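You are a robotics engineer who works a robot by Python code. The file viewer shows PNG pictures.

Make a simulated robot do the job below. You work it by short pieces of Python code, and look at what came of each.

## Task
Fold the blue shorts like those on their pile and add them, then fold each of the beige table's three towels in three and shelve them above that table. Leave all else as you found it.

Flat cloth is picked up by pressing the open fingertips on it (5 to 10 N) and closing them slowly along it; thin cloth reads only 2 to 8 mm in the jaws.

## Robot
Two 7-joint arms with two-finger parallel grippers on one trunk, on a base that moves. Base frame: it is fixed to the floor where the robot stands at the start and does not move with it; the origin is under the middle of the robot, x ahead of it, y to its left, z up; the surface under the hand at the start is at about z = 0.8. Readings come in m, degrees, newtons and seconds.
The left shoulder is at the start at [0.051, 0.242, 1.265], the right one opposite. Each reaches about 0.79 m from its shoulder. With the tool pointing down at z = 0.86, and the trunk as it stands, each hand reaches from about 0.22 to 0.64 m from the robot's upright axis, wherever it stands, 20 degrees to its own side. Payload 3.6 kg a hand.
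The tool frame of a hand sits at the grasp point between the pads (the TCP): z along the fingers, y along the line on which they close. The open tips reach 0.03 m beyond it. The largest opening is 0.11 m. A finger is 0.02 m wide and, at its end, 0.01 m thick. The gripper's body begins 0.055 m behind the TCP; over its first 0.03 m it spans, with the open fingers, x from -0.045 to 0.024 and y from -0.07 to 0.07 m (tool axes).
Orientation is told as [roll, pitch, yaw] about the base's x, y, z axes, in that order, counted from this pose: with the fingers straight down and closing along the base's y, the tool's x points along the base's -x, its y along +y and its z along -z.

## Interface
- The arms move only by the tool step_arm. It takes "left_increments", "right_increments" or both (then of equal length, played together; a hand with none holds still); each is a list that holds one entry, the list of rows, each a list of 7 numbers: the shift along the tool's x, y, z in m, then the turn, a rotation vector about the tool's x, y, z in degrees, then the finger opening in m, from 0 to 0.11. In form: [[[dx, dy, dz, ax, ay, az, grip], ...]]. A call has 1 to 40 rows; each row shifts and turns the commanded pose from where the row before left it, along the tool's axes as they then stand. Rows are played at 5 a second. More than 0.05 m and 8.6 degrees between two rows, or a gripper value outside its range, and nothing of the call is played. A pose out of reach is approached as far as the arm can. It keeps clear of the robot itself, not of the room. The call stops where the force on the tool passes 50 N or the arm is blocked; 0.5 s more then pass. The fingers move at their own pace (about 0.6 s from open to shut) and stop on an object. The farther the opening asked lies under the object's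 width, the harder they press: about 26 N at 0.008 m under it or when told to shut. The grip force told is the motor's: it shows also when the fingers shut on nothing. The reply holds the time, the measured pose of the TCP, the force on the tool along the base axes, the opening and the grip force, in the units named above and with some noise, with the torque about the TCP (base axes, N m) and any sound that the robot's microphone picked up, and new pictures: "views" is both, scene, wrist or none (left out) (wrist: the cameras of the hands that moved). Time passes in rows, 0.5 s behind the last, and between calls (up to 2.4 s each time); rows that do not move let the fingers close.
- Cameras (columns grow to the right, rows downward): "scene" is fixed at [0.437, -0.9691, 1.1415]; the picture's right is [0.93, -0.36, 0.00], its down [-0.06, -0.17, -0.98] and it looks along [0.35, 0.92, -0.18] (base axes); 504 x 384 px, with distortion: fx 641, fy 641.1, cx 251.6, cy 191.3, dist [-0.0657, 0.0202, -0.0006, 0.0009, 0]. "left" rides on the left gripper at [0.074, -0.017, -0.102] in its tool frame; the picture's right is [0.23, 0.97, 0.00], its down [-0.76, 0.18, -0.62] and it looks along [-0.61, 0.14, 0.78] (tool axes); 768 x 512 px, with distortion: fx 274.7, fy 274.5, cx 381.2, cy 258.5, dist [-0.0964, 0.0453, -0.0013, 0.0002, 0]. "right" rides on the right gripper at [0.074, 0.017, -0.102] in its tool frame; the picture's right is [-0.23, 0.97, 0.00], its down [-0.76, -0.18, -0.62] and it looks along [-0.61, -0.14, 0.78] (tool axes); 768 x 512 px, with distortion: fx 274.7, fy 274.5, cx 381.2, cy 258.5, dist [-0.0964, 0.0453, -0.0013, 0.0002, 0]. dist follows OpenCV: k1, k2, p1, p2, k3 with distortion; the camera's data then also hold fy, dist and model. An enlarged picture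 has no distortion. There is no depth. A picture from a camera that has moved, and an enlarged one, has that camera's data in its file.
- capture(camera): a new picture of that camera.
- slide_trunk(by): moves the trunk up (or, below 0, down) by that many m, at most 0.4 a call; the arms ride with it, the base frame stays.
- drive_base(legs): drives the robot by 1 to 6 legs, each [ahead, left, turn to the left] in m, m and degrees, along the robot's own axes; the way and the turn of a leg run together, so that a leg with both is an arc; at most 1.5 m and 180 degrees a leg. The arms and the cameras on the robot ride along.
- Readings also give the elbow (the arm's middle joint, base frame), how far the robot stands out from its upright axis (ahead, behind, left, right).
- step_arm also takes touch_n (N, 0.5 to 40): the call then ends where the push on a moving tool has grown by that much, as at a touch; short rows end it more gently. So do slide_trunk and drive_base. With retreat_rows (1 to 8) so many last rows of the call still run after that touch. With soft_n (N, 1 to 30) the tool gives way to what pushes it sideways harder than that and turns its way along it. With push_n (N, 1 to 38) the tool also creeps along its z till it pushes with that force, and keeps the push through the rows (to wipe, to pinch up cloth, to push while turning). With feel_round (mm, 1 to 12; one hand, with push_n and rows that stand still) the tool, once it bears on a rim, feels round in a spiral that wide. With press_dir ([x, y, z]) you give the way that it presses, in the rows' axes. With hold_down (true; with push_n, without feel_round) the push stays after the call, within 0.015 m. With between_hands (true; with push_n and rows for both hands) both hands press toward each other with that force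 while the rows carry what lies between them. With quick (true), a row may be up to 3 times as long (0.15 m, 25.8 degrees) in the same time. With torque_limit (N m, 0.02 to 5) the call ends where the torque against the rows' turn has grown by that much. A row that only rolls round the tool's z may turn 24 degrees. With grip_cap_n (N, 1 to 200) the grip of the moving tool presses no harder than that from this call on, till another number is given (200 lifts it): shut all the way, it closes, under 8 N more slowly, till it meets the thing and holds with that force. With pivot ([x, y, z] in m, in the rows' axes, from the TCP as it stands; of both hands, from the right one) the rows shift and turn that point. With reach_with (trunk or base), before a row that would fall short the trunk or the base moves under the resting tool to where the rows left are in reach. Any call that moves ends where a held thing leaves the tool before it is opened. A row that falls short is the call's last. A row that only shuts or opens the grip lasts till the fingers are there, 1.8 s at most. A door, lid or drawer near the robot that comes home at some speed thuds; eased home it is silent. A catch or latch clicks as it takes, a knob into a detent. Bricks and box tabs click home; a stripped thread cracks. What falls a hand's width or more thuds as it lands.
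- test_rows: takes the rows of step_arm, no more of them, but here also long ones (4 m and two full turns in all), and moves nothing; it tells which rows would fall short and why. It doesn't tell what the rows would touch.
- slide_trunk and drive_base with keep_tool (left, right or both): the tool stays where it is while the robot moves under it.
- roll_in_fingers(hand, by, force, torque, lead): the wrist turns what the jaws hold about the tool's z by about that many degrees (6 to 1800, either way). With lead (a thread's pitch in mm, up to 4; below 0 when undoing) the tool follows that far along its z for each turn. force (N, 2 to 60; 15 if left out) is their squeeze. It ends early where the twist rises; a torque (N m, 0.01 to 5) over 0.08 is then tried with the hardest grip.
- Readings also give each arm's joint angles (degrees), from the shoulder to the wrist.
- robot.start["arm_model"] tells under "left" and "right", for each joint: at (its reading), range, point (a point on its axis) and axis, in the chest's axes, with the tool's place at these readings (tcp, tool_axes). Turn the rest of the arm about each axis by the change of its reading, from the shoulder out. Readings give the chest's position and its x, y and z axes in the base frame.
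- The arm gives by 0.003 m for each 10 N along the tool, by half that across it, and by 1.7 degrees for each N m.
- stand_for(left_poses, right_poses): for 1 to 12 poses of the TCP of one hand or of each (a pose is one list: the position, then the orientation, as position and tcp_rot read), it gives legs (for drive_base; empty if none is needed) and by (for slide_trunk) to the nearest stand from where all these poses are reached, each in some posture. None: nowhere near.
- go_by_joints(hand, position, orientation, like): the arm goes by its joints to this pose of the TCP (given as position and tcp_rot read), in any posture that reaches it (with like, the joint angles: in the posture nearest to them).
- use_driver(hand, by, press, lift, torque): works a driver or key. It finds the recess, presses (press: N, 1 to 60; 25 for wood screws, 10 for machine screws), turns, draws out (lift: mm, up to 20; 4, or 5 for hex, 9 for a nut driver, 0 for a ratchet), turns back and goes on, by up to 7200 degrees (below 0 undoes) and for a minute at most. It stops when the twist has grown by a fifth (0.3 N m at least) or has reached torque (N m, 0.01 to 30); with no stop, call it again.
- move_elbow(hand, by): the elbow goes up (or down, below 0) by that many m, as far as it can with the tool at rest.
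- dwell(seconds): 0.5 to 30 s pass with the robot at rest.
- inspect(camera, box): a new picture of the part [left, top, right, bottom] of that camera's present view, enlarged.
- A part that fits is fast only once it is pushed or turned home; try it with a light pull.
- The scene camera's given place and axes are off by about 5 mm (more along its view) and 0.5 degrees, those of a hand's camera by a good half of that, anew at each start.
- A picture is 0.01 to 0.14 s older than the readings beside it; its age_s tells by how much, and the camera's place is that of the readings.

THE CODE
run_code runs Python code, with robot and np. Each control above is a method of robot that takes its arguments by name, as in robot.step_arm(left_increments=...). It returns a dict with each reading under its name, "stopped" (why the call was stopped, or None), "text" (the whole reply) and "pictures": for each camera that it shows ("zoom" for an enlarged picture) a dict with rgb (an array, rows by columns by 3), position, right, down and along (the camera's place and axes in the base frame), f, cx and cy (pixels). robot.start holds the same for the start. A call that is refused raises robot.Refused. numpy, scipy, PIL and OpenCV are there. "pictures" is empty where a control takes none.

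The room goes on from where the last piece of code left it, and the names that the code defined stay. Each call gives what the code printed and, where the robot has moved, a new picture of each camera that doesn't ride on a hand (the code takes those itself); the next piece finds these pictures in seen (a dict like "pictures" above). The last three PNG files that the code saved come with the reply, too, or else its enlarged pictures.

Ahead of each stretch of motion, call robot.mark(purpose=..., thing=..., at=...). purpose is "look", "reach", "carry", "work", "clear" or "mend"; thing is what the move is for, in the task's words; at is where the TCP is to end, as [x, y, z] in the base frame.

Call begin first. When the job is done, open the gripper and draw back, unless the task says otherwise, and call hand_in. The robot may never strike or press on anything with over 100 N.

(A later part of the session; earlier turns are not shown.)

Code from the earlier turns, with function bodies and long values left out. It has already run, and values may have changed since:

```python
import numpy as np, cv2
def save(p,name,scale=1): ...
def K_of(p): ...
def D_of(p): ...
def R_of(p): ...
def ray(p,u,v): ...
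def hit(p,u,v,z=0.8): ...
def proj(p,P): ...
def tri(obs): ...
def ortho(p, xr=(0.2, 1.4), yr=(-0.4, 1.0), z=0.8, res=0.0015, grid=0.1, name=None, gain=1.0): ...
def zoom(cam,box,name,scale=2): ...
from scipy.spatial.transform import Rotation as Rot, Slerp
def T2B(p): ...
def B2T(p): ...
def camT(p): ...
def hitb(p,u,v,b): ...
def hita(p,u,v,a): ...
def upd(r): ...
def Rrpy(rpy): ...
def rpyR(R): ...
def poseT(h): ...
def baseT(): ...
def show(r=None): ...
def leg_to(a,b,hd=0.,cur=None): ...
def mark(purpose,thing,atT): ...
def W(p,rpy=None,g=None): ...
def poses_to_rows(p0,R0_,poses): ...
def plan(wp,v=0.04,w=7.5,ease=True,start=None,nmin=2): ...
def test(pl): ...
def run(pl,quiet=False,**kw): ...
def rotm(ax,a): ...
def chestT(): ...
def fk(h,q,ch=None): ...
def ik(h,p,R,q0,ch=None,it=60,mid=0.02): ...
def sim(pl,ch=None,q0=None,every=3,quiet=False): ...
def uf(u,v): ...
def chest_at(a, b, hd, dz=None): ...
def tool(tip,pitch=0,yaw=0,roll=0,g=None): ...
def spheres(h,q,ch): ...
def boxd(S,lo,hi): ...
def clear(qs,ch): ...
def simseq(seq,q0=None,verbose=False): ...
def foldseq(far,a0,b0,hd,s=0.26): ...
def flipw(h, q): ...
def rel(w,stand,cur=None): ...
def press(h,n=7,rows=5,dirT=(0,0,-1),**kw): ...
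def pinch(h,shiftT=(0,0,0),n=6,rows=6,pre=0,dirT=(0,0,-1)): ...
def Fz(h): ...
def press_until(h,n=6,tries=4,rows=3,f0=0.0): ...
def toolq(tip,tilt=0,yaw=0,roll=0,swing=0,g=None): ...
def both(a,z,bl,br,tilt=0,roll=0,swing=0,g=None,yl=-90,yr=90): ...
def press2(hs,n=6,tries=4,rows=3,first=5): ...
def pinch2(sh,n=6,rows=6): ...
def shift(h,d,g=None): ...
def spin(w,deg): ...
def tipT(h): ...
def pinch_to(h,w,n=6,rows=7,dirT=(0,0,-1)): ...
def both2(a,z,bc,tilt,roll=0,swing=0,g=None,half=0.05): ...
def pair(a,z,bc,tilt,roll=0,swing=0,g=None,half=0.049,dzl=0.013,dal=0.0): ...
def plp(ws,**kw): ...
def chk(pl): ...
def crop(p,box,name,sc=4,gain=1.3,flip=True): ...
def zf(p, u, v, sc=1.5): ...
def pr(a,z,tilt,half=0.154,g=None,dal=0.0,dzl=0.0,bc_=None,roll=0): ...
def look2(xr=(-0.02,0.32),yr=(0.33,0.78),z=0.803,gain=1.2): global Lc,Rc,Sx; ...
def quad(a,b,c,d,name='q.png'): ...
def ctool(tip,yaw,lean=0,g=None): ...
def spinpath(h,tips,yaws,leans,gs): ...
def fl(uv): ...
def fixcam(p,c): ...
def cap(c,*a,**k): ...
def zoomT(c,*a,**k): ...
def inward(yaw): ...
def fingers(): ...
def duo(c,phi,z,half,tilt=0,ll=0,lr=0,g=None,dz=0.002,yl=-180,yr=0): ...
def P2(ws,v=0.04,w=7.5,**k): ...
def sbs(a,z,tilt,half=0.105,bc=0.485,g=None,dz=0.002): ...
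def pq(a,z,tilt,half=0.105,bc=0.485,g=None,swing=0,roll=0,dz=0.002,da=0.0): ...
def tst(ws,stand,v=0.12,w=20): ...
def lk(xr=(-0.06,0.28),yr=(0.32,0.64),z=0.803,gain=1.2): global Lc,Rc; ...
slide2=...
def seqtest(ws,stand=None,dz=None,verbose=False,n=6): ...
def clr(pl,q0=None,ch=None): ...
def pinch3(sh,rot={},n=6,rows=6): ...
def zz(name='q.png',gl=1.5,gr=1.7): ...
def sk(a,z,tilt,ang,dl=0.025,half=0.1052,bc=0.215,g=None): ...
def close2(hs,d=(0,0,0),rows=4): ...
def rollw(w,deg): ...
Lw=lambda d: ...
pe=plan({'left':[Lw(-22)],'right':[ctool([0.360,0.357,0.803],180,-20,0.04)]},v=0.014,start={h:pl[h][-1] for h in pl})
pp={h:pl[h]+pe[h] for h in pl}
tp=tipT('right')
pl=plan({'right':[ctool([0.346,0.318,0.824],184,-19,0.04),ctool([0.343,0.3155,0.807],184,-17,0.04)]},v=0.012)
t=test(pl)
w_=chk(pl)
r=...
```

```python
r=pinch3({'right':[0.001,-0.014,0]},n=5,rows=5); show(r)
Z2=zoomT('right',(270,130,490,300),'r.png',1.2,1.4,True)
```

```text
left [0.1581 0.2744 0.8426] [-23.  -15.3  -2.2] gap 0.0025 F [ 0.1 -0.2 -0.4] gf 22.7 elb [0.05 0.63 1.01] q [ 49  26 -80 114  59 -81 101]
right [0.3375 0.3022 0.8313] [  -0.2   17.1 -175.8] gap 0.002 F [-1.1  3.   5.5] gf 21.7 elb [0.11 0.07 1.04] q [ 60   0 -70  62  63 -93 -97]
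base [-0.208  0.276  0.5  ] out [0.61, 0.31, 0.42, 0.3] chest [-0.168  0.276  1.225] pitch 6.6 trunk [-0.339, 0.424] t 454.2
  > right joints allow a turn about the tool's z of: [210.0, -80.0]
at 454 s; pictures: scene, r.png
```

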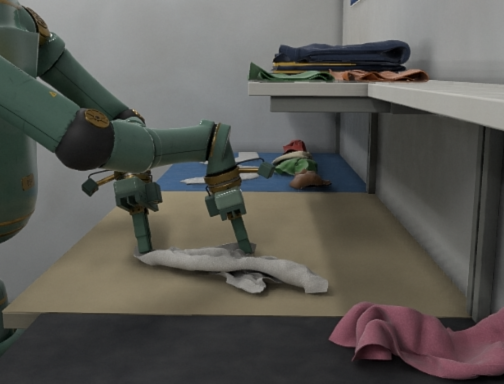

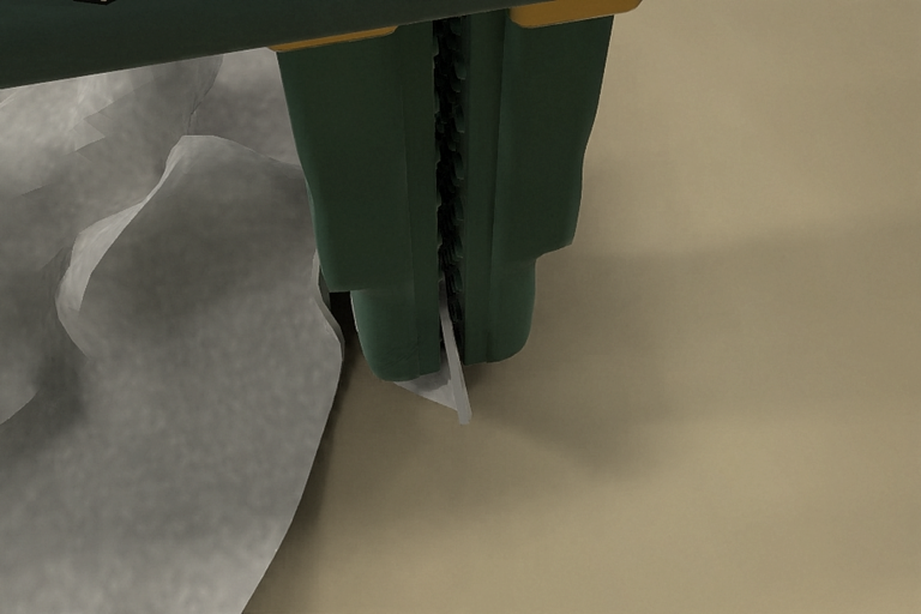

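```python
print(tipT('left'),tipT('right'))
w1=duo((0.24,0.283),187,0.84,0.0925,0,12,-21,yl=-194,yr=-6); w1['left']=rollw(w1['left'],-17)
w2=duo((0.215,0.282),160,0.92,0.093,4,8,-20,yl=-187,yr=-3); w2['left']=rollw(w2['left'],-8)
ws=[w1,w2,duo((0.215,0.28),124,1.04,0.093,17,2,-9),duo((0.24,0.28),90,1.16,0.093,35,0,0)]
pl=P2(ws,v=0.038)
t=test(pl); w_=chk(pl)
print([round(float(np.linalg.norm((l[0]+0.03*l[1][:,2])-(r_[0]+0.03*r_[1][:,2]))),3) for l,r_ in zip(pl['left'],pl['right'])])
if 'every row' in t and w_['shelf']>0.025 and w_['arms']>0.025:
    mark('work','gray towel: lift it by its short edge so that it hangs flat',[0.223,0.28,1.185])
    r=run(pl)
    r=run(P2([sbs(0.24,1.16,35,0.108,0.28)],v=0.003,ease=False),touch_n=2.5)
    S=zoomT('scene',(110,20,310,300),'s.png',1.3,1.2)
    Lc=cap('left','l.png',gain=1.2,flip=True);Rc=cap('right','r.png',gain=1.2,flip=True)
```

```text
[0.16488472 0.26236383 0.81596361] [0.34631362 0.30298524 0.80262638]
17 rows: every row is in reach
{'err': 0.0, 'ang': 0.0, 'arms': 0.062, 'shelf': 0.019, 'table': 0.077, 'elbow': 68.208, 'lim': 14.121}
[0.186, 0.184, 0.182, 0.183, 0.186, 0.186, 0.185, 0.185, 0.186, 0.186, 0.185, 0.184, 0.184, 0.184, 0.185, 0.186, 0.186]
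at 454 s; pictures: scene
```

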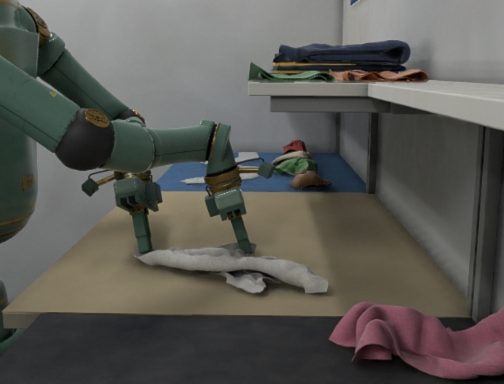

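```python
w1=duo((0.235,0.283),186,0.835,0.0925,0,10,-23,yl=-194,yr=-6); w1['left']=rollw(w1['left'],-17)
w2=duo((0.203,0.282),156,0.91,0.093,4,5,-23,yl=-187,yr=-3); w2['left']=rollw(w2['left'],-8)
ws=[w1,w2,duo((0.205,0.28),122,1.04,0.093,16,1,-10),duo((0.24,0.28),90,1.16,0.093,35,0,0)]
pl=P2(ws,v=0.038)
t=test(pl); w_=chk(pl)
if 'every row' in t and w_['shelf']>0.03 and w_['arms']>0.025:
    mark('work','gray towel: lift it by its short edge so that it hangs flat',[0.223,0.28,1.185])
    r=run(pl)
    r=run(P2([sbs(0.24,1.16,35,0.108,0.28)],v=0.003,ease=False),touch_n=2.5)
    S=zoomT('scene',(110,20,310,300),'s.png',1.3,1.2)
    Lc=cap('left','l.png',gain=1.2,flip=True);Rc=cap('right','r.png',gain=1.2,flip=True)
```

```text
17 rows: every row is in reach
{'err': 0.0, 'ang': 0.0, 'arms': 0.044, 'shelf': 0.044, 'table': 0.076, 'elbow': 69.612, 'lim': 13.744}
left [0.2243 0.372  1.1854] [ 34.9   0.1 -89.8] gap 0.0025 F [ 0.1  0.5 -1. ] gf 22.7 elb [0.13 0.65 1.25] q [ 101   29  -69  126  124 -139   52]
right [0.2244 0.1864 1.1826] [-34.8   0.3  90. ] gap 0.002 F [-0.4  0.4  0.3] gf 22.2 elb [ 0.14 -0.09  1.27] q [ 104   30  -73  126  122 -134   51]
base [-0.208  0.276  0.5  ] out [0.46, 0.31, 0.44, 0.44] chest [-0.167  0.276  1.225] pitch 6.6 trunk [-0.339, 0.424] t 458.1
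  > left joints allow a turn about the tool's z of: [240.0, -140.0]
  > right joints allow a turn about the tool's z of: [130.0, -240.0]
STOPPED: stopped in row 5 (left hand): the force on the tool changed by as much as was asked; the commanded pose now lies on the row's line, as far along as the tool got
left [0.2229 0.3792 1.1859] [ 34.9  -0.1 -89.8] gap 0.0025 F [ 0.1 -1.  -0.7] gf 22.8 elb [0.13 0.65 1.25] q [ 101   30  -69  127  124 -139   51]
right [0.2236 0.1795 1.183 ] [-34.8   0.3  90.1] gap 0.002 F [-0.1  2.1  0. ] gf 21.9 elb [ 0.13 -0.1   1.27] q [ 104   31  -73  127  122 -134   50]
base [-0.208  0.276  0.5  ] out [0.46, 0.31, 0.44, 0.44] chest [-0.167  0.276  1.225] pitch 6.6 trunk [-0.339, 0.425] t 459.8
  > left joints allow a turn about the tool's z of: [240.0, -140.0]
  > right joints allow a turn about the tool's z of: [140.0, -240.0]
  > stopped in row 5 (left hand): the force on the tool changed by as much as was asked; the commanded pose now lies on the row's line, as far along as the tool got
at 461 s; pictures: scene, s.png, l.png, r.png
```

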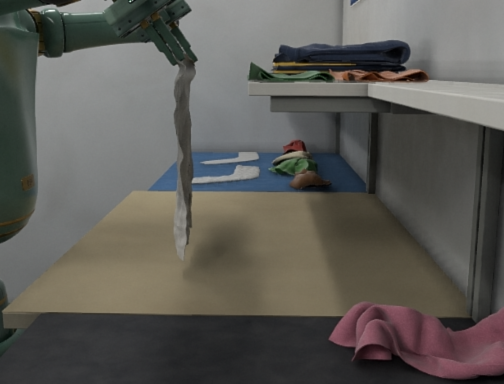

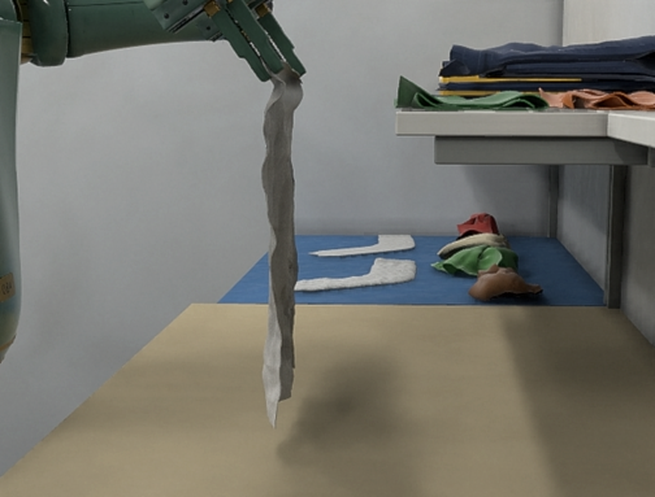

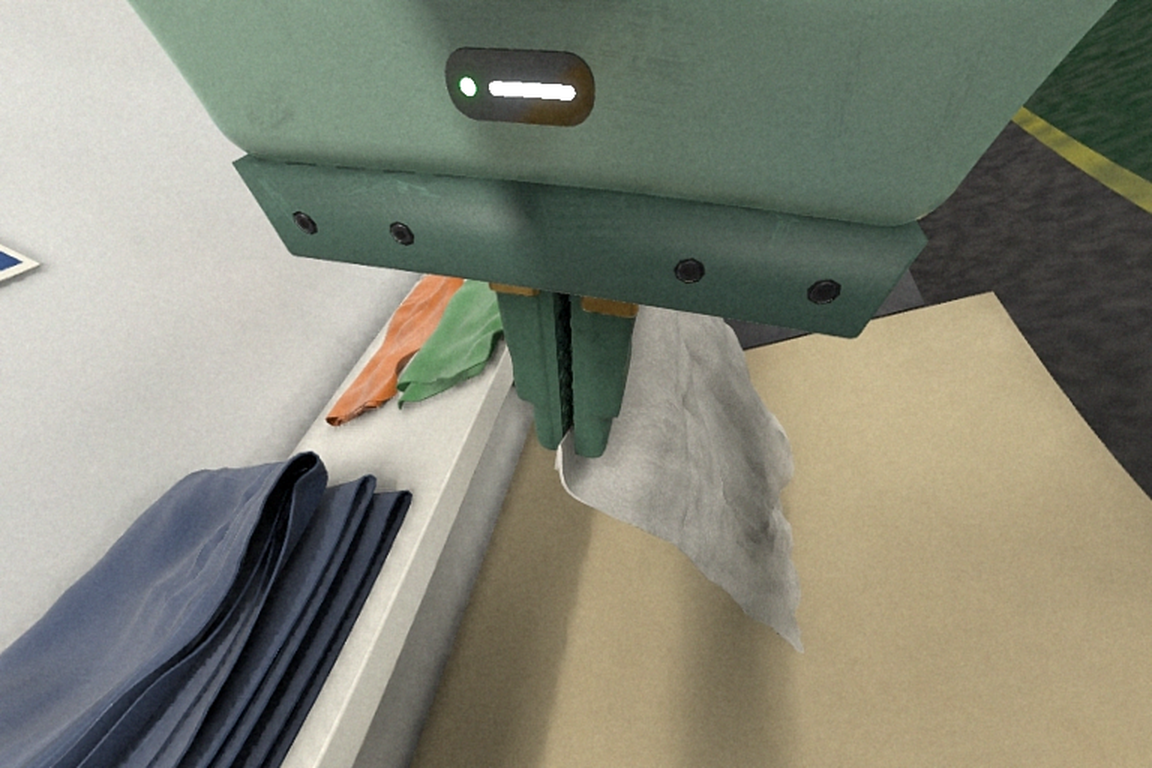

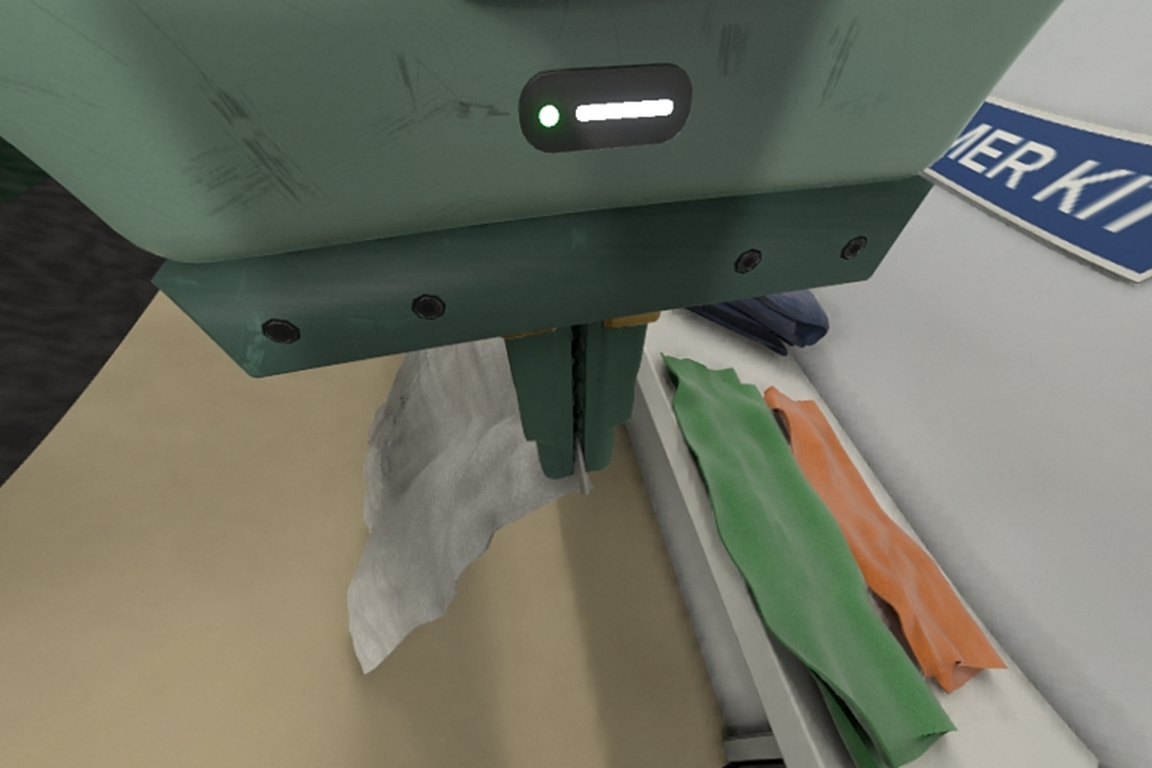

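```python
cr=tri([(Rc,*uf(367,672)),(S,275/1.3,428/1.3)]); print(cr)
for b in (0.39,0.40,0.41): print(hitb(Lc,*uf(802,652),b).round(3))
for uv in ((278,402),(292,395),(265,385),(263,375)): print(uv,tri([(Lc,*uf(802,652)),(S,uv[0]/1.3,uv[1]/1.3)]))
print(tipT('left'),tipT('right'))
```

```text
(array([0.2400101 , 0.1567194 , 0.83177917]), [np.float64(0.004092060916960341), np.float64(0.004092060916960431)])
[0.232 0.39  0.848]
[0.22 0.4  0.91]
[0.208 0.41  0.973]
(278, 402) (array([0.22529585, 0.3795237 , 0.79794227]), [np.float64(0.016732354287294717), np.float64(0.016732354287294745)])
(292, 395) (array([0.2327122, 0.381888 , 0.8038691]), [np.float64(0.008149663714395329), np.float64(0.008149663714395341)])
(265, 385) (array([0.21585689, 0.38178496, 0.81847863]), [np.float64(0.022146614114365578), np.float64(0.022146614114365637)])
(263, 375) (array([0.21359149, 0.3835806 , 0.82979031]), [np.float64(0.022183400356342756), np.float64(0.02218340035634282)])
[0.24009566 0.37926275 1.16129548] [0.24068125 0.17937517 1.15836586]
at 461 s; pictures: none, as the robot has not moved
```

```python
mark('work','gray towel: lay it flat and fold the first third back',[0.04,0.28,0.88])
r=upd(robot.drive_base(legs=[leg_to(-0.402,0.278,0)],keep_tool='both')); show(r)
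hf=0.0992; bc=0.2795
wa=[sbs(0.247,1.146,34,hf,bc),sbs(0.236,1.133,31,hf,bc),sbs(0.192,1.120,25,hf,bc),sbs(0.137,1.103,17,hf,bc),sbs(0.063,1.048,7,hf,bc),sbs(0.006,0.987,-2,hf,bc),sbs(-0.042,0.933,-9,hf,bc),
    sbs(-0.067,0.911,-9,hf,bc),sbs(-0.072,0.892,-9,hf,bc),sbs(-0.052,0.877,-9,hf,bc),sbs(-0.008,0.870,-9,hf,bc),sbs(0.035,0.853,-9,hf,bc)]
pl=P2(wa,v=0.02); t=test(pl)
if 'every row' in t:
    r=run(pl)
S=zoomT('scene',(0,170,200,310),'s.png',1.5,1.2)
lk(xr=(-0.08,0.28),yr=(0.11,0.45),z=0.803,gain=1.0)
```

```text
left [0.2269 0.3773 1.1853] [ 34.7   0.1 -90.4] gap 0.0025 F [-0.  -0.2 -0.9] gf 22.1 elb [-0.03  0.57  1.19] q [  86   14  -50   82   88 -130    3]
right [0.2257 0.177  1.1827] [-35.   -0.1  89.5] gap 0.002 F [-0.3  0.6  0.3] gf 21.7 elb [-0.03 -0.03  1.2 ] q [  90   16  -58   82   90 -123    3]
base [-0.401  0.28  -0.5  ] out [0.65, 0.32, 0.37, 0.38] chest [-0.358  0.278  1.225] pitch 6.6 trunk [-0.339, 0.424] t 465.4
29 rows: every row is in reach
left [0.0396 0.3788 0.8834] [ -9.1   0.1 -89.9] gap 0.0025 F [ 0.5 -0.4  0.6] gf 22.4 elb [-0.1   0.61  1.05] q [  58   23  -64   93  109 -129   18]
right [0.0399 0.18   0.8817] [ 9.2  0.2 90. ] gap 0.002 F [-0.5 -0.1  0.1] gf 21.8 elb [-0.09 -0.06  1.07] q [  63   23  -72   92  109 -121   15]
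base [-0.401  0.28  -0.5  ] out [0.53, 0.32, 0.41, 0.41] chest [-0.358  0.278  1.225] pitch 6.6 trunk [-0.339, 0.424] t 472.0
  > left joints allow a turn about the tool's z of: [200.0, -160.0]
  > right joints allow a turn about the tool's z of: [190.0, -200.0]
at 472 s; pictures: scene, s.png, o.png, h.png
```

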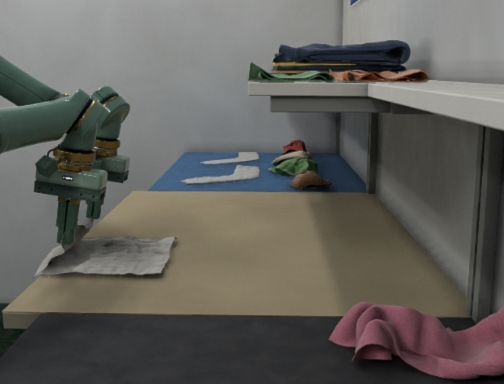

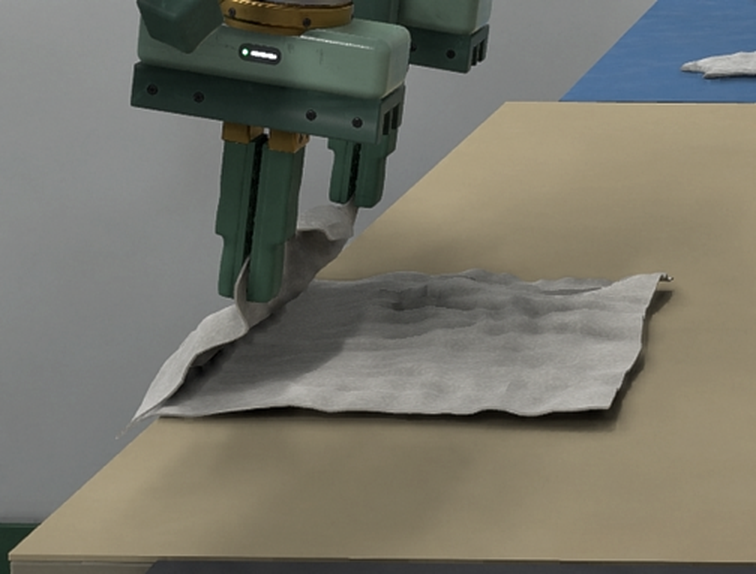

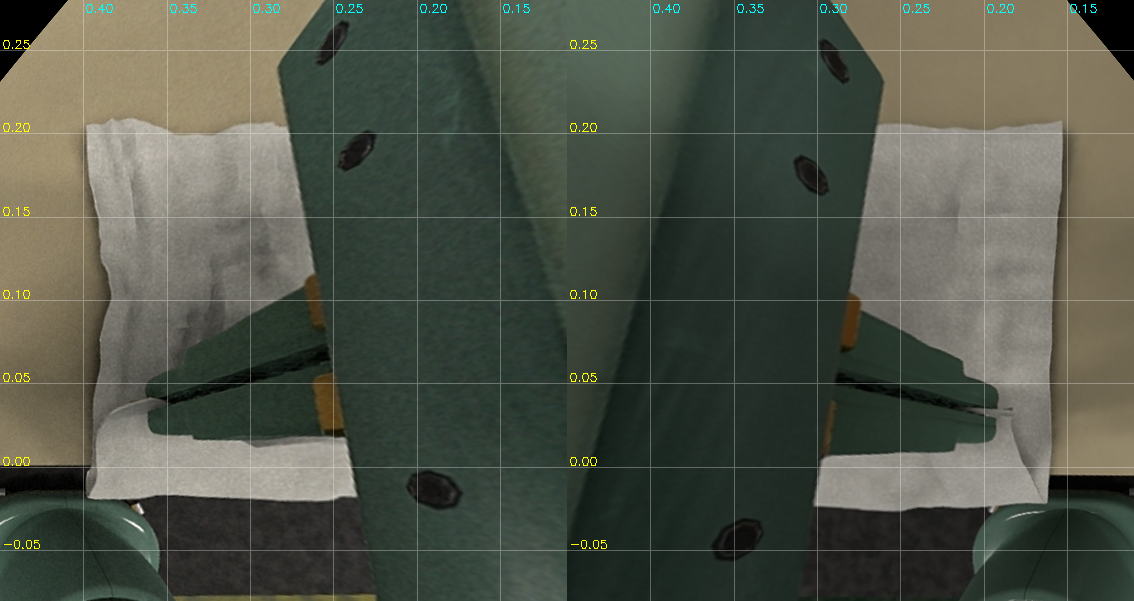

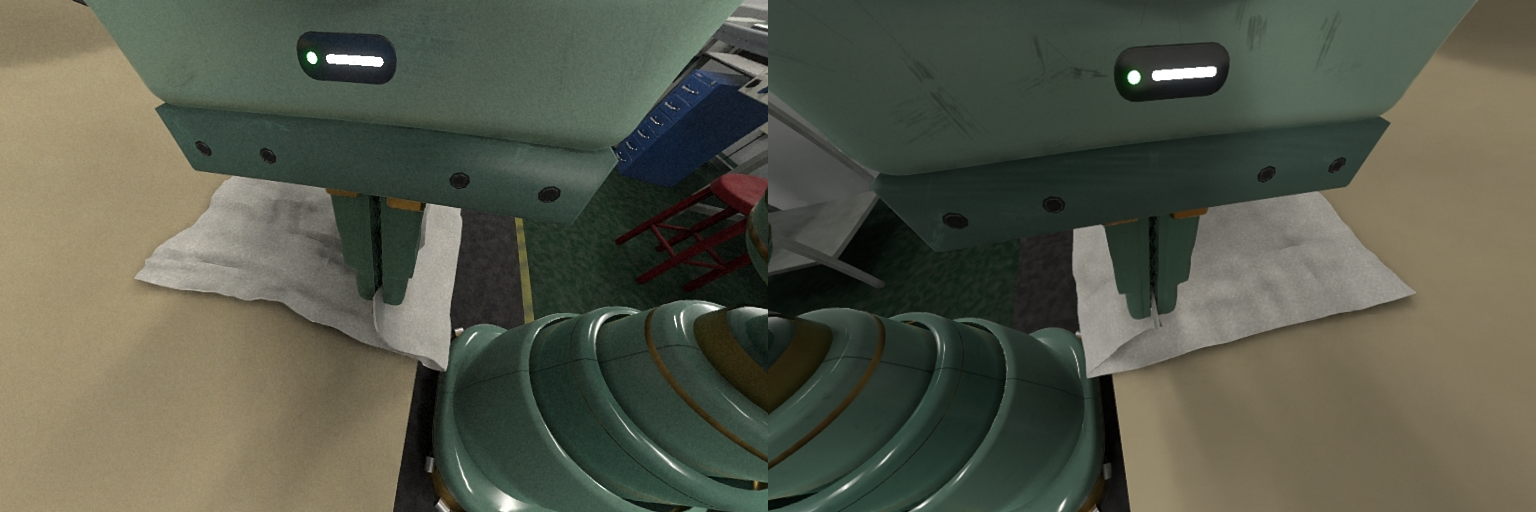

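```python
wa=[sbs(0.048,0.838,-12,hf,bc),sbs(0.058,0.820,-15,hf,bc)]
pa=P2(wa,v=0.014)
wb=[sbs(0.067,0.821,-15,hf,bc,g=0.02),sbs(0.090,0.827,-12,hf,bc,g=0.034)]
pb=P2(wb,v=0.011,start={h:pa[h][-1] for h in pa})
wc=[sbs(0.135,0.848,-4,0.102,0.278,g=0.04),sbs(0.178,0.842,0,0.1055,0.276,g=0.041)]
pc=P2(wc,v=0.025,start={h:pb[h][-1] for h in pb})
t=test({h:pa[h]+pb[h]+pc[h] for h in pa})
if 'every row' in t:
    r=run(pa,quiet=True)
    mark('reach','gray towel: let go of the flap and go to its far corners',[0.178,0.276,0.872])
    r=run({h:pb[h]+pc[h] for h in pa})
S=zoomT('scene',(0,170,200,310),'s.png',1.5,1.2)
lk(xr=(-0.06,0.28),yr=(0.11,0.45),z=0.804,gain=1.0)
```

```text
17 rows: every row is in reach
left [0.1779 0.3811 0.8722] [ -0.3  -0.2 -90.2] gap 0.0394 F [ 0.1 -0.3 -0.3] gf 0.0 elb [-0.06  0.54  1.07] q [  65    8  -57   56   86 -112  -16]
right [0.1784 0.1703 0.8709] [ 0.1 -0.1 90.1] gap 0.04 F [-0.7  0.1  0.4] gf 0.0 elb [-0.06  0.01  1.08] q [  68   10  -65   55   91 -107  -17]
base [-0.401  0.28  -0.5  ] out [0.64, 0.32, 0.34, 0.35] chest [-0.358  0.278  1.225] pitch 6.6 trunk [-0.339, 0.424] t 476.5
  > left joints allow a turn about the tool's z of: [150.0, -190.0]
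  > right joints allow a turn about the tool's z of: [190.0, -150.0]
at 476 s; pictures: scene, s.png, o.png, h.png
```

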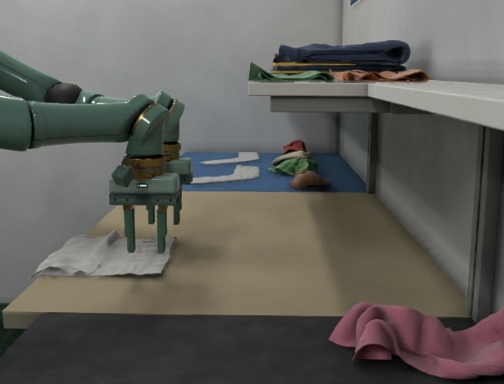

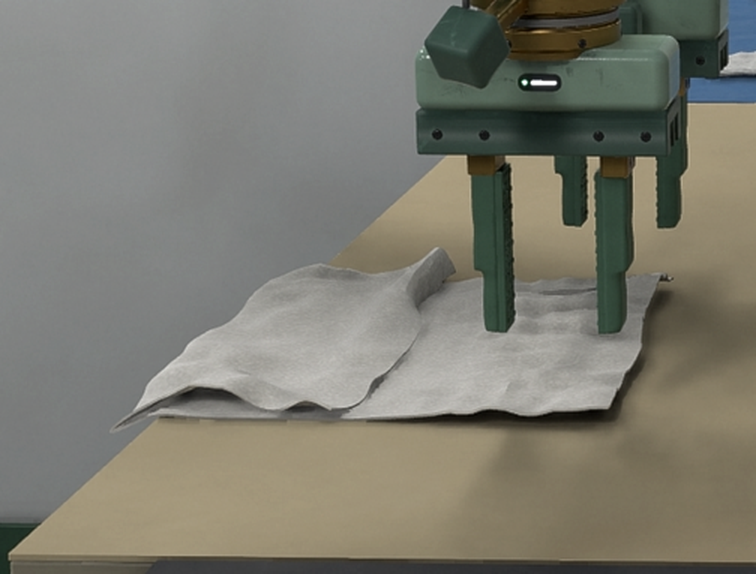

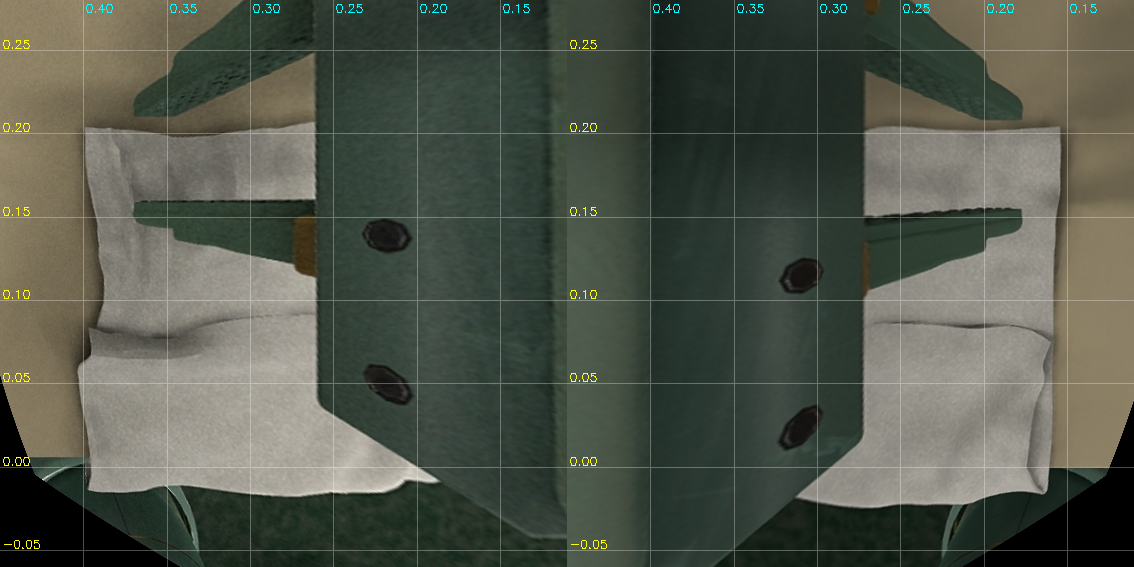

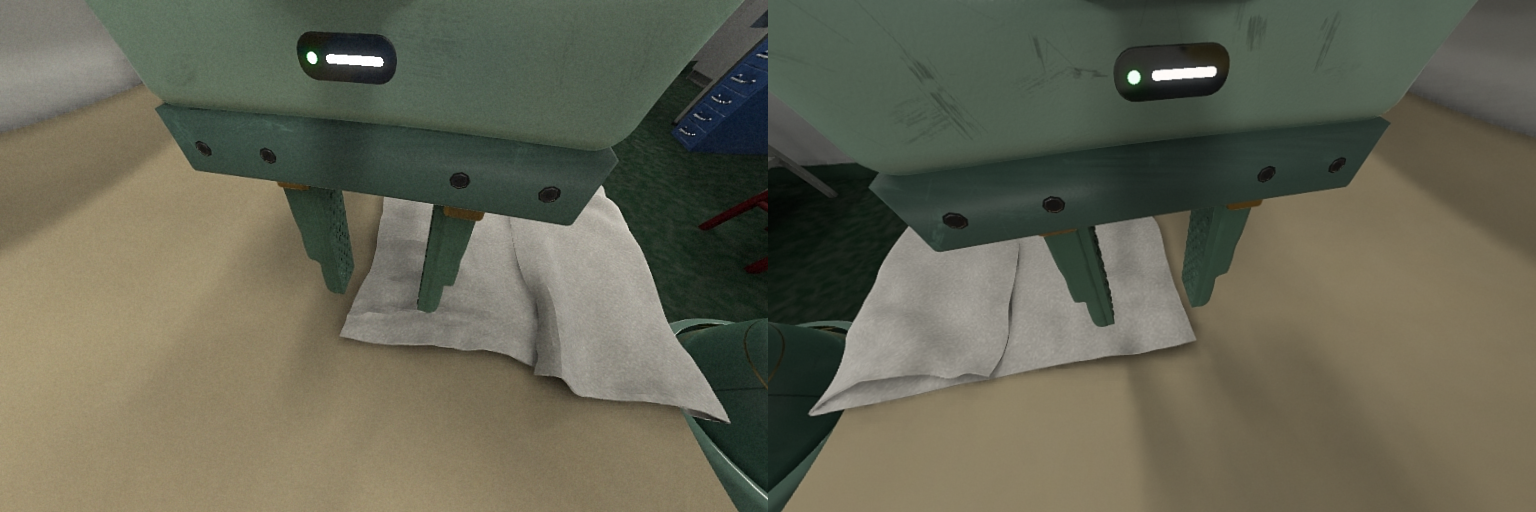

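```python
wl=[toolq([0.185,0.3805,0.824],0,-90,g=0.041),toolq([0.187,0.380,0.807],0,-90,g=0.041)]
wr=[toolq([0.185,0.1705,0.822],0,90,g=0.041),toolq([0.187,0.171,0.805],0,90,g=0.041)]
pl=plan({'left':wl,'right':wr},v=0.016); t=test(pl)
if 'every row' in t:
    mark('reach','gray towel: its far corners',[0.171,0.276,0.832])
    r=run(pl,quiet=True)
    r=press2(['left','right'],n=6,first=4); show(r)
    f1=fingers()
    r=pinch2({'left':[-0.018,0,0],'right':[-0.018,0.0,0]},n=6,rows=6); show(r)
    f2=fingers(); quad(f1[0],f1[1],f2[0],f2[1])
S=zoomT('scene',(0,170,200,310),'s.png',1.5,1.2)
```

```text
5 rows: every row is in reach
left [0.1877 0.3798 0.8321] [  0.   -0.2 -90.2] gap 0.0418 F [ 2.6 -0.7  5.4] gf 0.0 elb [-0.06  0.51  1.07] q [  65    4  -58   43   80 -102  -26]
right [0.1874 0.1707 0.8299] [ 0.1  0.  90.1] gap 0.0398 F [ 1.3 -0.8  8.4] gf 0.1 elb [-0.06  0.04  1.08] q [ 67   5 -66  42  85 -98 -27]
base [-0.401  0.28  -0.5  ] out [0.64, 0.32, 0.32, 0.32] chest [-0.358  0.278  1.225] pitch 6.6 trunk [-0.339, 0.424] t 479.5
  > left joints allow a turn about the tool's z of: [140.0, -200.0]
  > right joints allow a turn about the tool's z of: [200.0, -140.0]
left [0.1711 0.38   0.8322] [  0.6   0.  -89.7] gap 0.0025 F [ 5.1 -0.1  6.7] gf 26.3 elb [-0.07  0.54  1.06] q [  62    8  -58   54   80 -105  -19]
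right [0.1699 0.1711 0.83  ] [-0.1  0.1 90. ] gap 0.0025 F [3.5 1.  5.9] gf 24.8 elb [-0.07  0.01  1.07] q [  65    9  -66   52   86 -101  -20]
base [-0.401  0.28  -0.5  ] out [0.63, 0.32, 0.34, 0.34] chest [-0.358  0.278  1.225] pitch 6.6 trunk [-0.339, 0.424] t 481.2
  > left joints allow a turn about the tool's z of: [150.0, -220.0]
  > right joints allow a turn about the tool's z of: [190.0, -150.0]
at 481 s; pictures: scene, q.png, s.png
```

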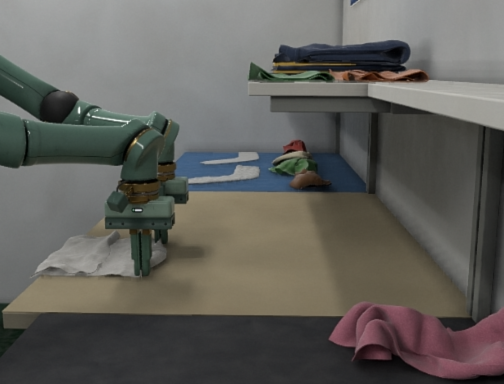

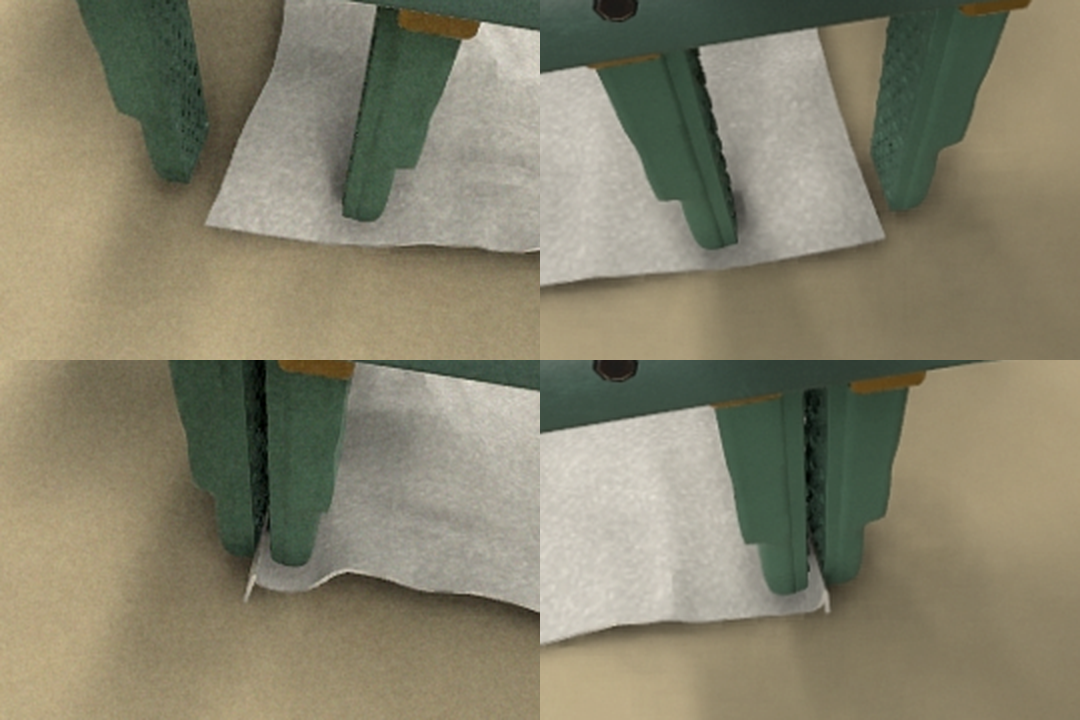

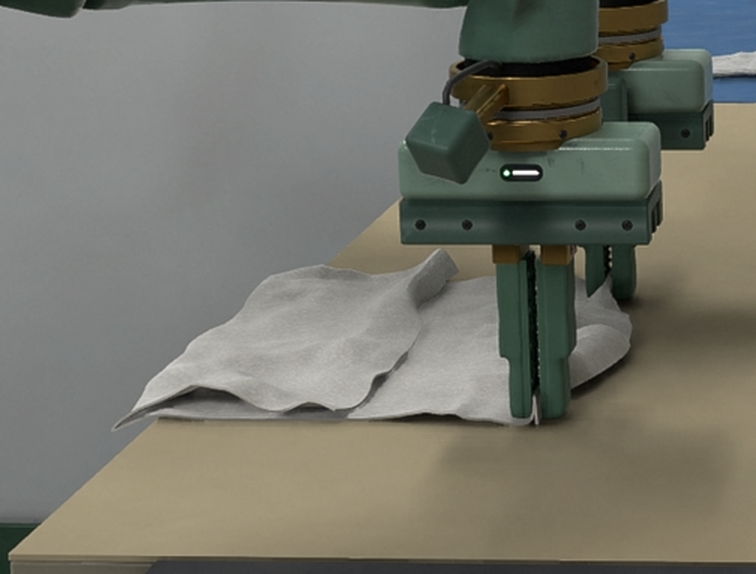

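```python
hf=0.1047; bc=0.2762
wa=[pq(0.168,0.827,3,hf,bc),pq(0.15,0.857,12,hf,bc),pq(0.105,0.877,25,hf,bc+0.001,da=0.001),pq(0.058,0.868,40,hf,bc+0.001,da=0.002),pq(0.027,0.847,51,hf,bc+0.002,da=0.003),pq(0.011,0.829,57,hf,bc+0.002,da=0.003)]
pa=P2(wa,v=0.019)
wb=[pq(0.007,0.830,58,hf,bc+0.002,g=0.016,da=0.003),pq(-0.020,0.830,60,0.102,bc+0.002,g=0.036,da=0.004),pq(-0.041,0.823,62,0.099,bc+0.002,g=0.056,da=0.005),pq(-0.042,0.812,63,0.096,bc+0.002,g=0.068,da=0.005)]
pb=P2(wb,v=0.01,start={h:pa[h][-1] for h in pa})
t=test({h:pa[h]+pb[h] for h in pa})
if 'every row' in t:
    mark('work','gray towel: fold the last third over',[-0.014,0.278,0.845])
    r=run(pa,quiet=True)
    mark('reach','folded gray towel: its overhanging edge',[-0.069,0.278,0.826])
    r=run(pb)
S=zoomT('scene',(10,210,140,300),'s.png',1.8,1.2)
zz(gl=1.1,gr=1.1)
```

```text
24 rows: every row is in reach
left [-0.0657  0.375   0.8268] [ 63.1  -0.1 -89.9] gap 0.0675 F [ 0.1  0.7 -1.4] gf 0.1 elb [-0.24  0.66  0.96] q [  26   32  -91  119  -10 -107   38]
right [-0.0708  0.182   0.8247] [-62.7  -0.3  90.1] gap 0.0675 F [-0.2  0.2  0.1] gf 0.1 elb [-0.22 -0.1   0.97] q [  32   32  -98  118   -5 -112   44]
base [-0.401  0.28  -0.5  ] out [0.38, 0.32, 0.44, 0.44] chest [-0.358  0.278  1.225] pitch 6.6 trunk [-0.339, 0.424] t 487.1
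  > left joints allow a turn about the tool's z of: [280.0, -200.0]
  > right joints allow a turn about the tool's z of: [200.0, -280.0]
at 487 s; pictures: scene, s.png, q.png
```

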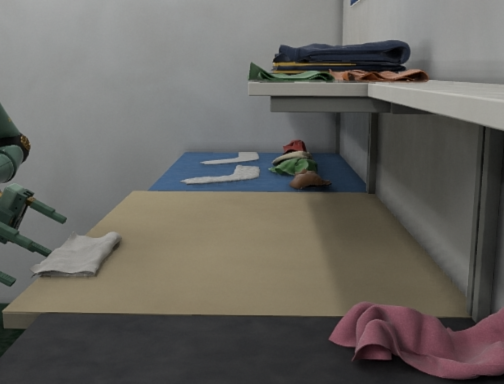

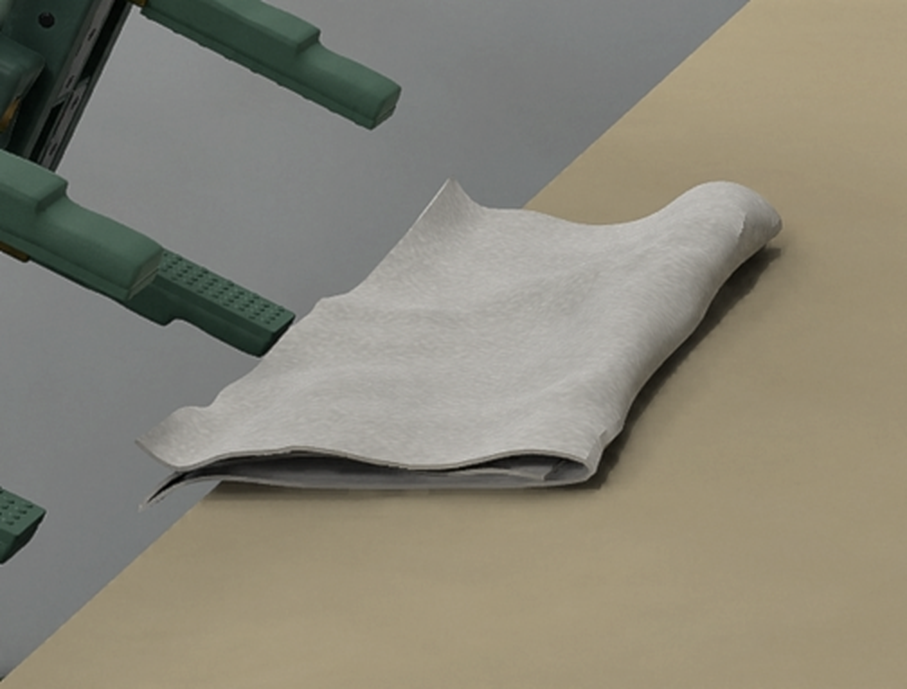

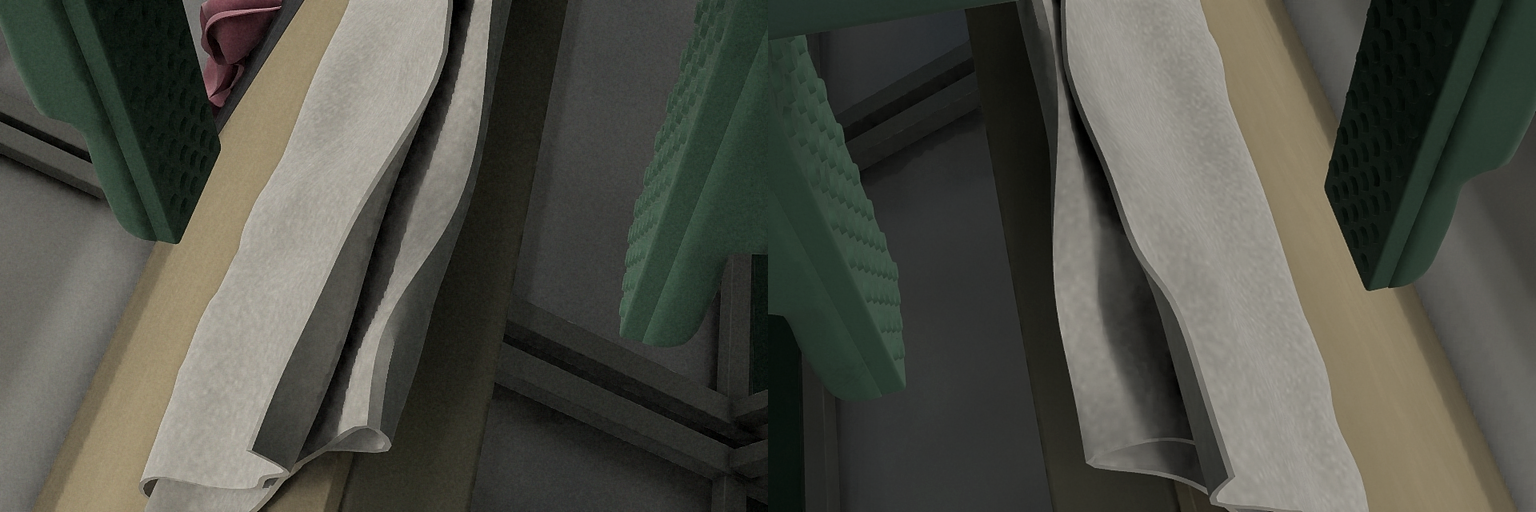

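```python
bc=0.278; hf=0.096
ws=[pq(-0.018,0.811,64,hf,bc,g=0.068,da=0.005),pq(0.0,0.809,64,hf,bc,g=0.062,da=0.005),pq(-0.0012,0.8065,64,hf,bc,g=0.036,da=0.005)]
pl=P2(ws,v=0.008); t=test(pl)
if 'every row' in t:
    mark('reach','folded gray towel: its overhanging edge',[-0.029,bc,0.818])
    r=run(pl)
    f1=fingers()
    r=close2(['left','right'],(-0.0006,0,-0.0012),rows=2); show(r)
    f2=fingers(); quad(f1[0],f1[1],f2[0],f2[1])
S=zoomT('scene',(10,210,140,300),'s.png',1.5,1.2)
```

```text
8 rows: every row is in reach
left [-0.0253  0.3741  0.8207] [ 63.9  -0.1 -90.1] gap 0.0362 F [ 0.1  0.9 -1.4] gf 0.1 elb [-0.22  0.66  0.97] q [  31   31  -90  114   -8 -102   37]
right [-0.0305  0.1824  0.8195] [-64.3  -0.1  89.7] gap 0.0355 F [-0.4  0.4  0.6] gf 0.1 elb [-0.21 -0.1   0.97] q [  36   30  -97  113   -5 -107   43]
base [-0.401  0.28  -0.5  ] out [0.41, 0.32, 0.44, 0.44] chest [-0.358  0.278  1.225] pitch 6.6 trunk [-0.339, 0.424] t 489.1
  > left joints allow a turn about the tool's z of: [270.0, -200.0]
  > right joints allow a turn about the tool's z of: [200.0, -270.0]
left [-0.0256  0.374   0.8209] [ 64.2   0.  -90.1] gap 0.0036 F [0.  1.3 3.4] gf 25.3 elb [-0.22  0.66  0.97] q [  31   31  -90  114   -9 -102   37]
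right [-0.0318  0.1824  0.8178] [-64.3   0.   89.7] gap 0.0074 F [-0.1  0.6  0.9] gf 13.2 elb [-0.21 -0.1   0.97] q [  36   30  -97  113   -5 -107   43]
base [-0.401  0.28  -0.5  ] out [0.4, 0.32, 0.44, 0.44] chest [-0.358  0.278  1.225] pitch 6.6 trunk [-0.339, 0.424] t 495.4
  > left joints allow a turn about the tool's z of: [270.0, -200.0]
  > right joints allow a turn about the tool's z of: [200.0, -270.0]
at 495 s; pictures: scene, q.png, s.png
```

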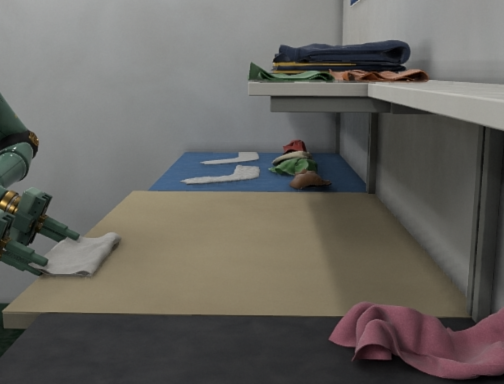

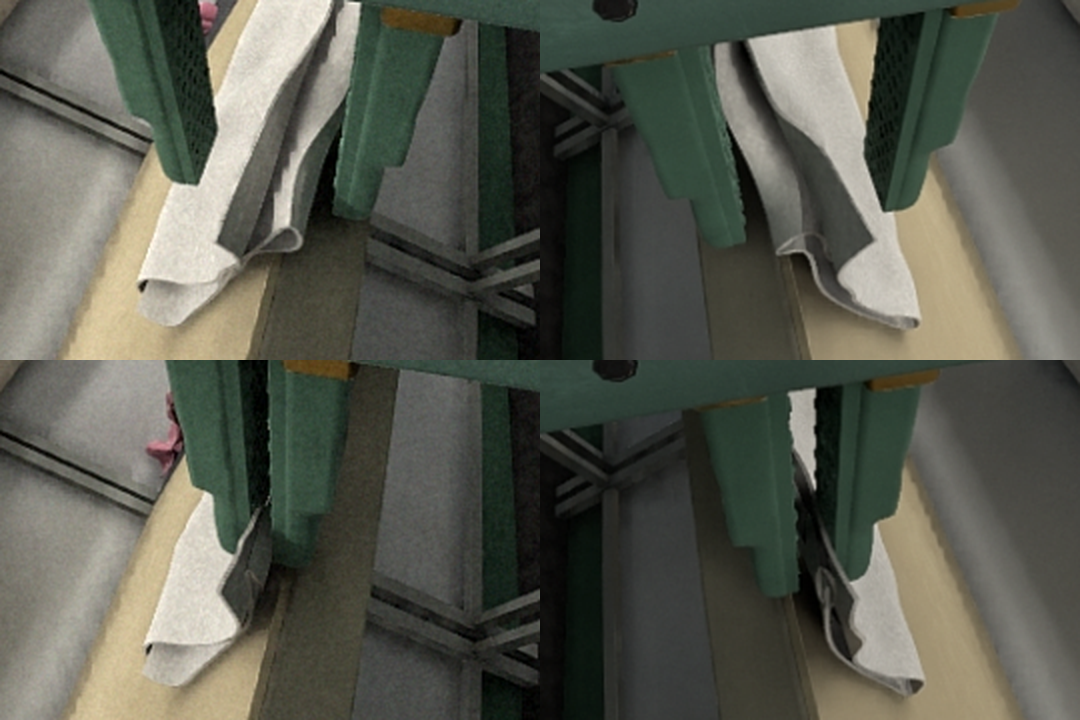

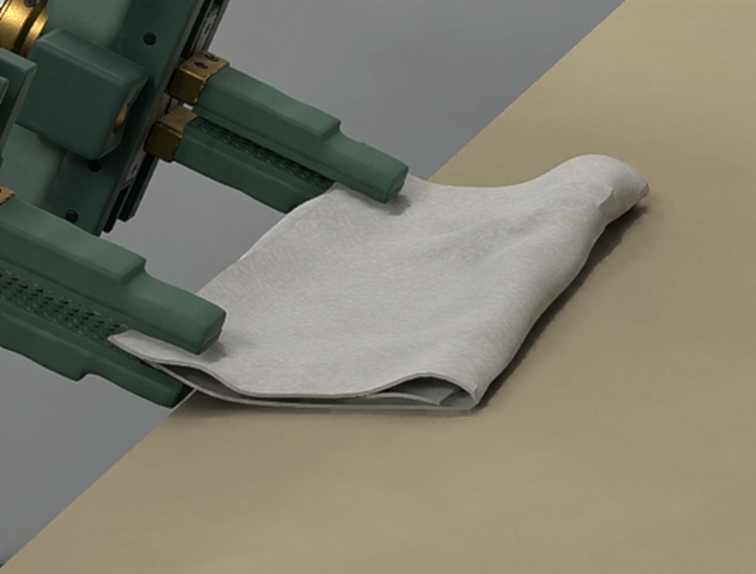

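```python
ws=[pq(-0.002,0.826,64,0.096,bc,da=0.005,dz=0.003),pq(0.025,0.875,64,0.0965,bc,da=0.004,dz=0.003),pq(0.08,0.94,64,0.097,bc+0.003,da=0.003),pq(0.13,1.03,65,0.0975,bc+0.012,da=0.002)]
pl=P2(ws,v=0.022); t=test(pl)
if 'every row' in t:
    mark('carry','folded gray towel: to the shelf, left of the pile',[0.40,0.815,1.165])
    r=run(pl)
S=zoomT('scene',(20,60,220,220),'s.png',1.3,1.2)
Lc=cap('left','l.png',gain=1.1,flip=True);Rc=cap('right','r.png',gain=1.1,flip=True)
```

```text
15 rows: every row is in reach
left [0.1047 0.3872 1.0415] [ 64.6  -0.1 -90.1] gap 0.0034 F [ 0.1  0.7 -1.8] gf 25.6 elb [-0.13  0.66  1.03] q [  51   31  -64  128   32 -113   14]
right [0.1026 0.1927 1.0418] [-65.    0.1  90.1] gap 0.0074 F [-0.4  0.6 -0.1] gf 13.2 elb [-0.11 -0.09  1.05] q [  58   28  -71  126   34 -116   21]
base [-0.401  0.28  -0.5  ] out [0.54, 0.32, 0.45, 0.43] chest [-0.358  0.278  1.225] pitch 6.6 trunk [-0.339, 0.424] t 498.7
  > left joints allow a turn about the tool's z of: [250.0, -150.0]
  > right joints allow a turn about the tool's z of: [160.0, -260.0]
at 499 s; pictures: scene, s.png, l.png, r.png
```

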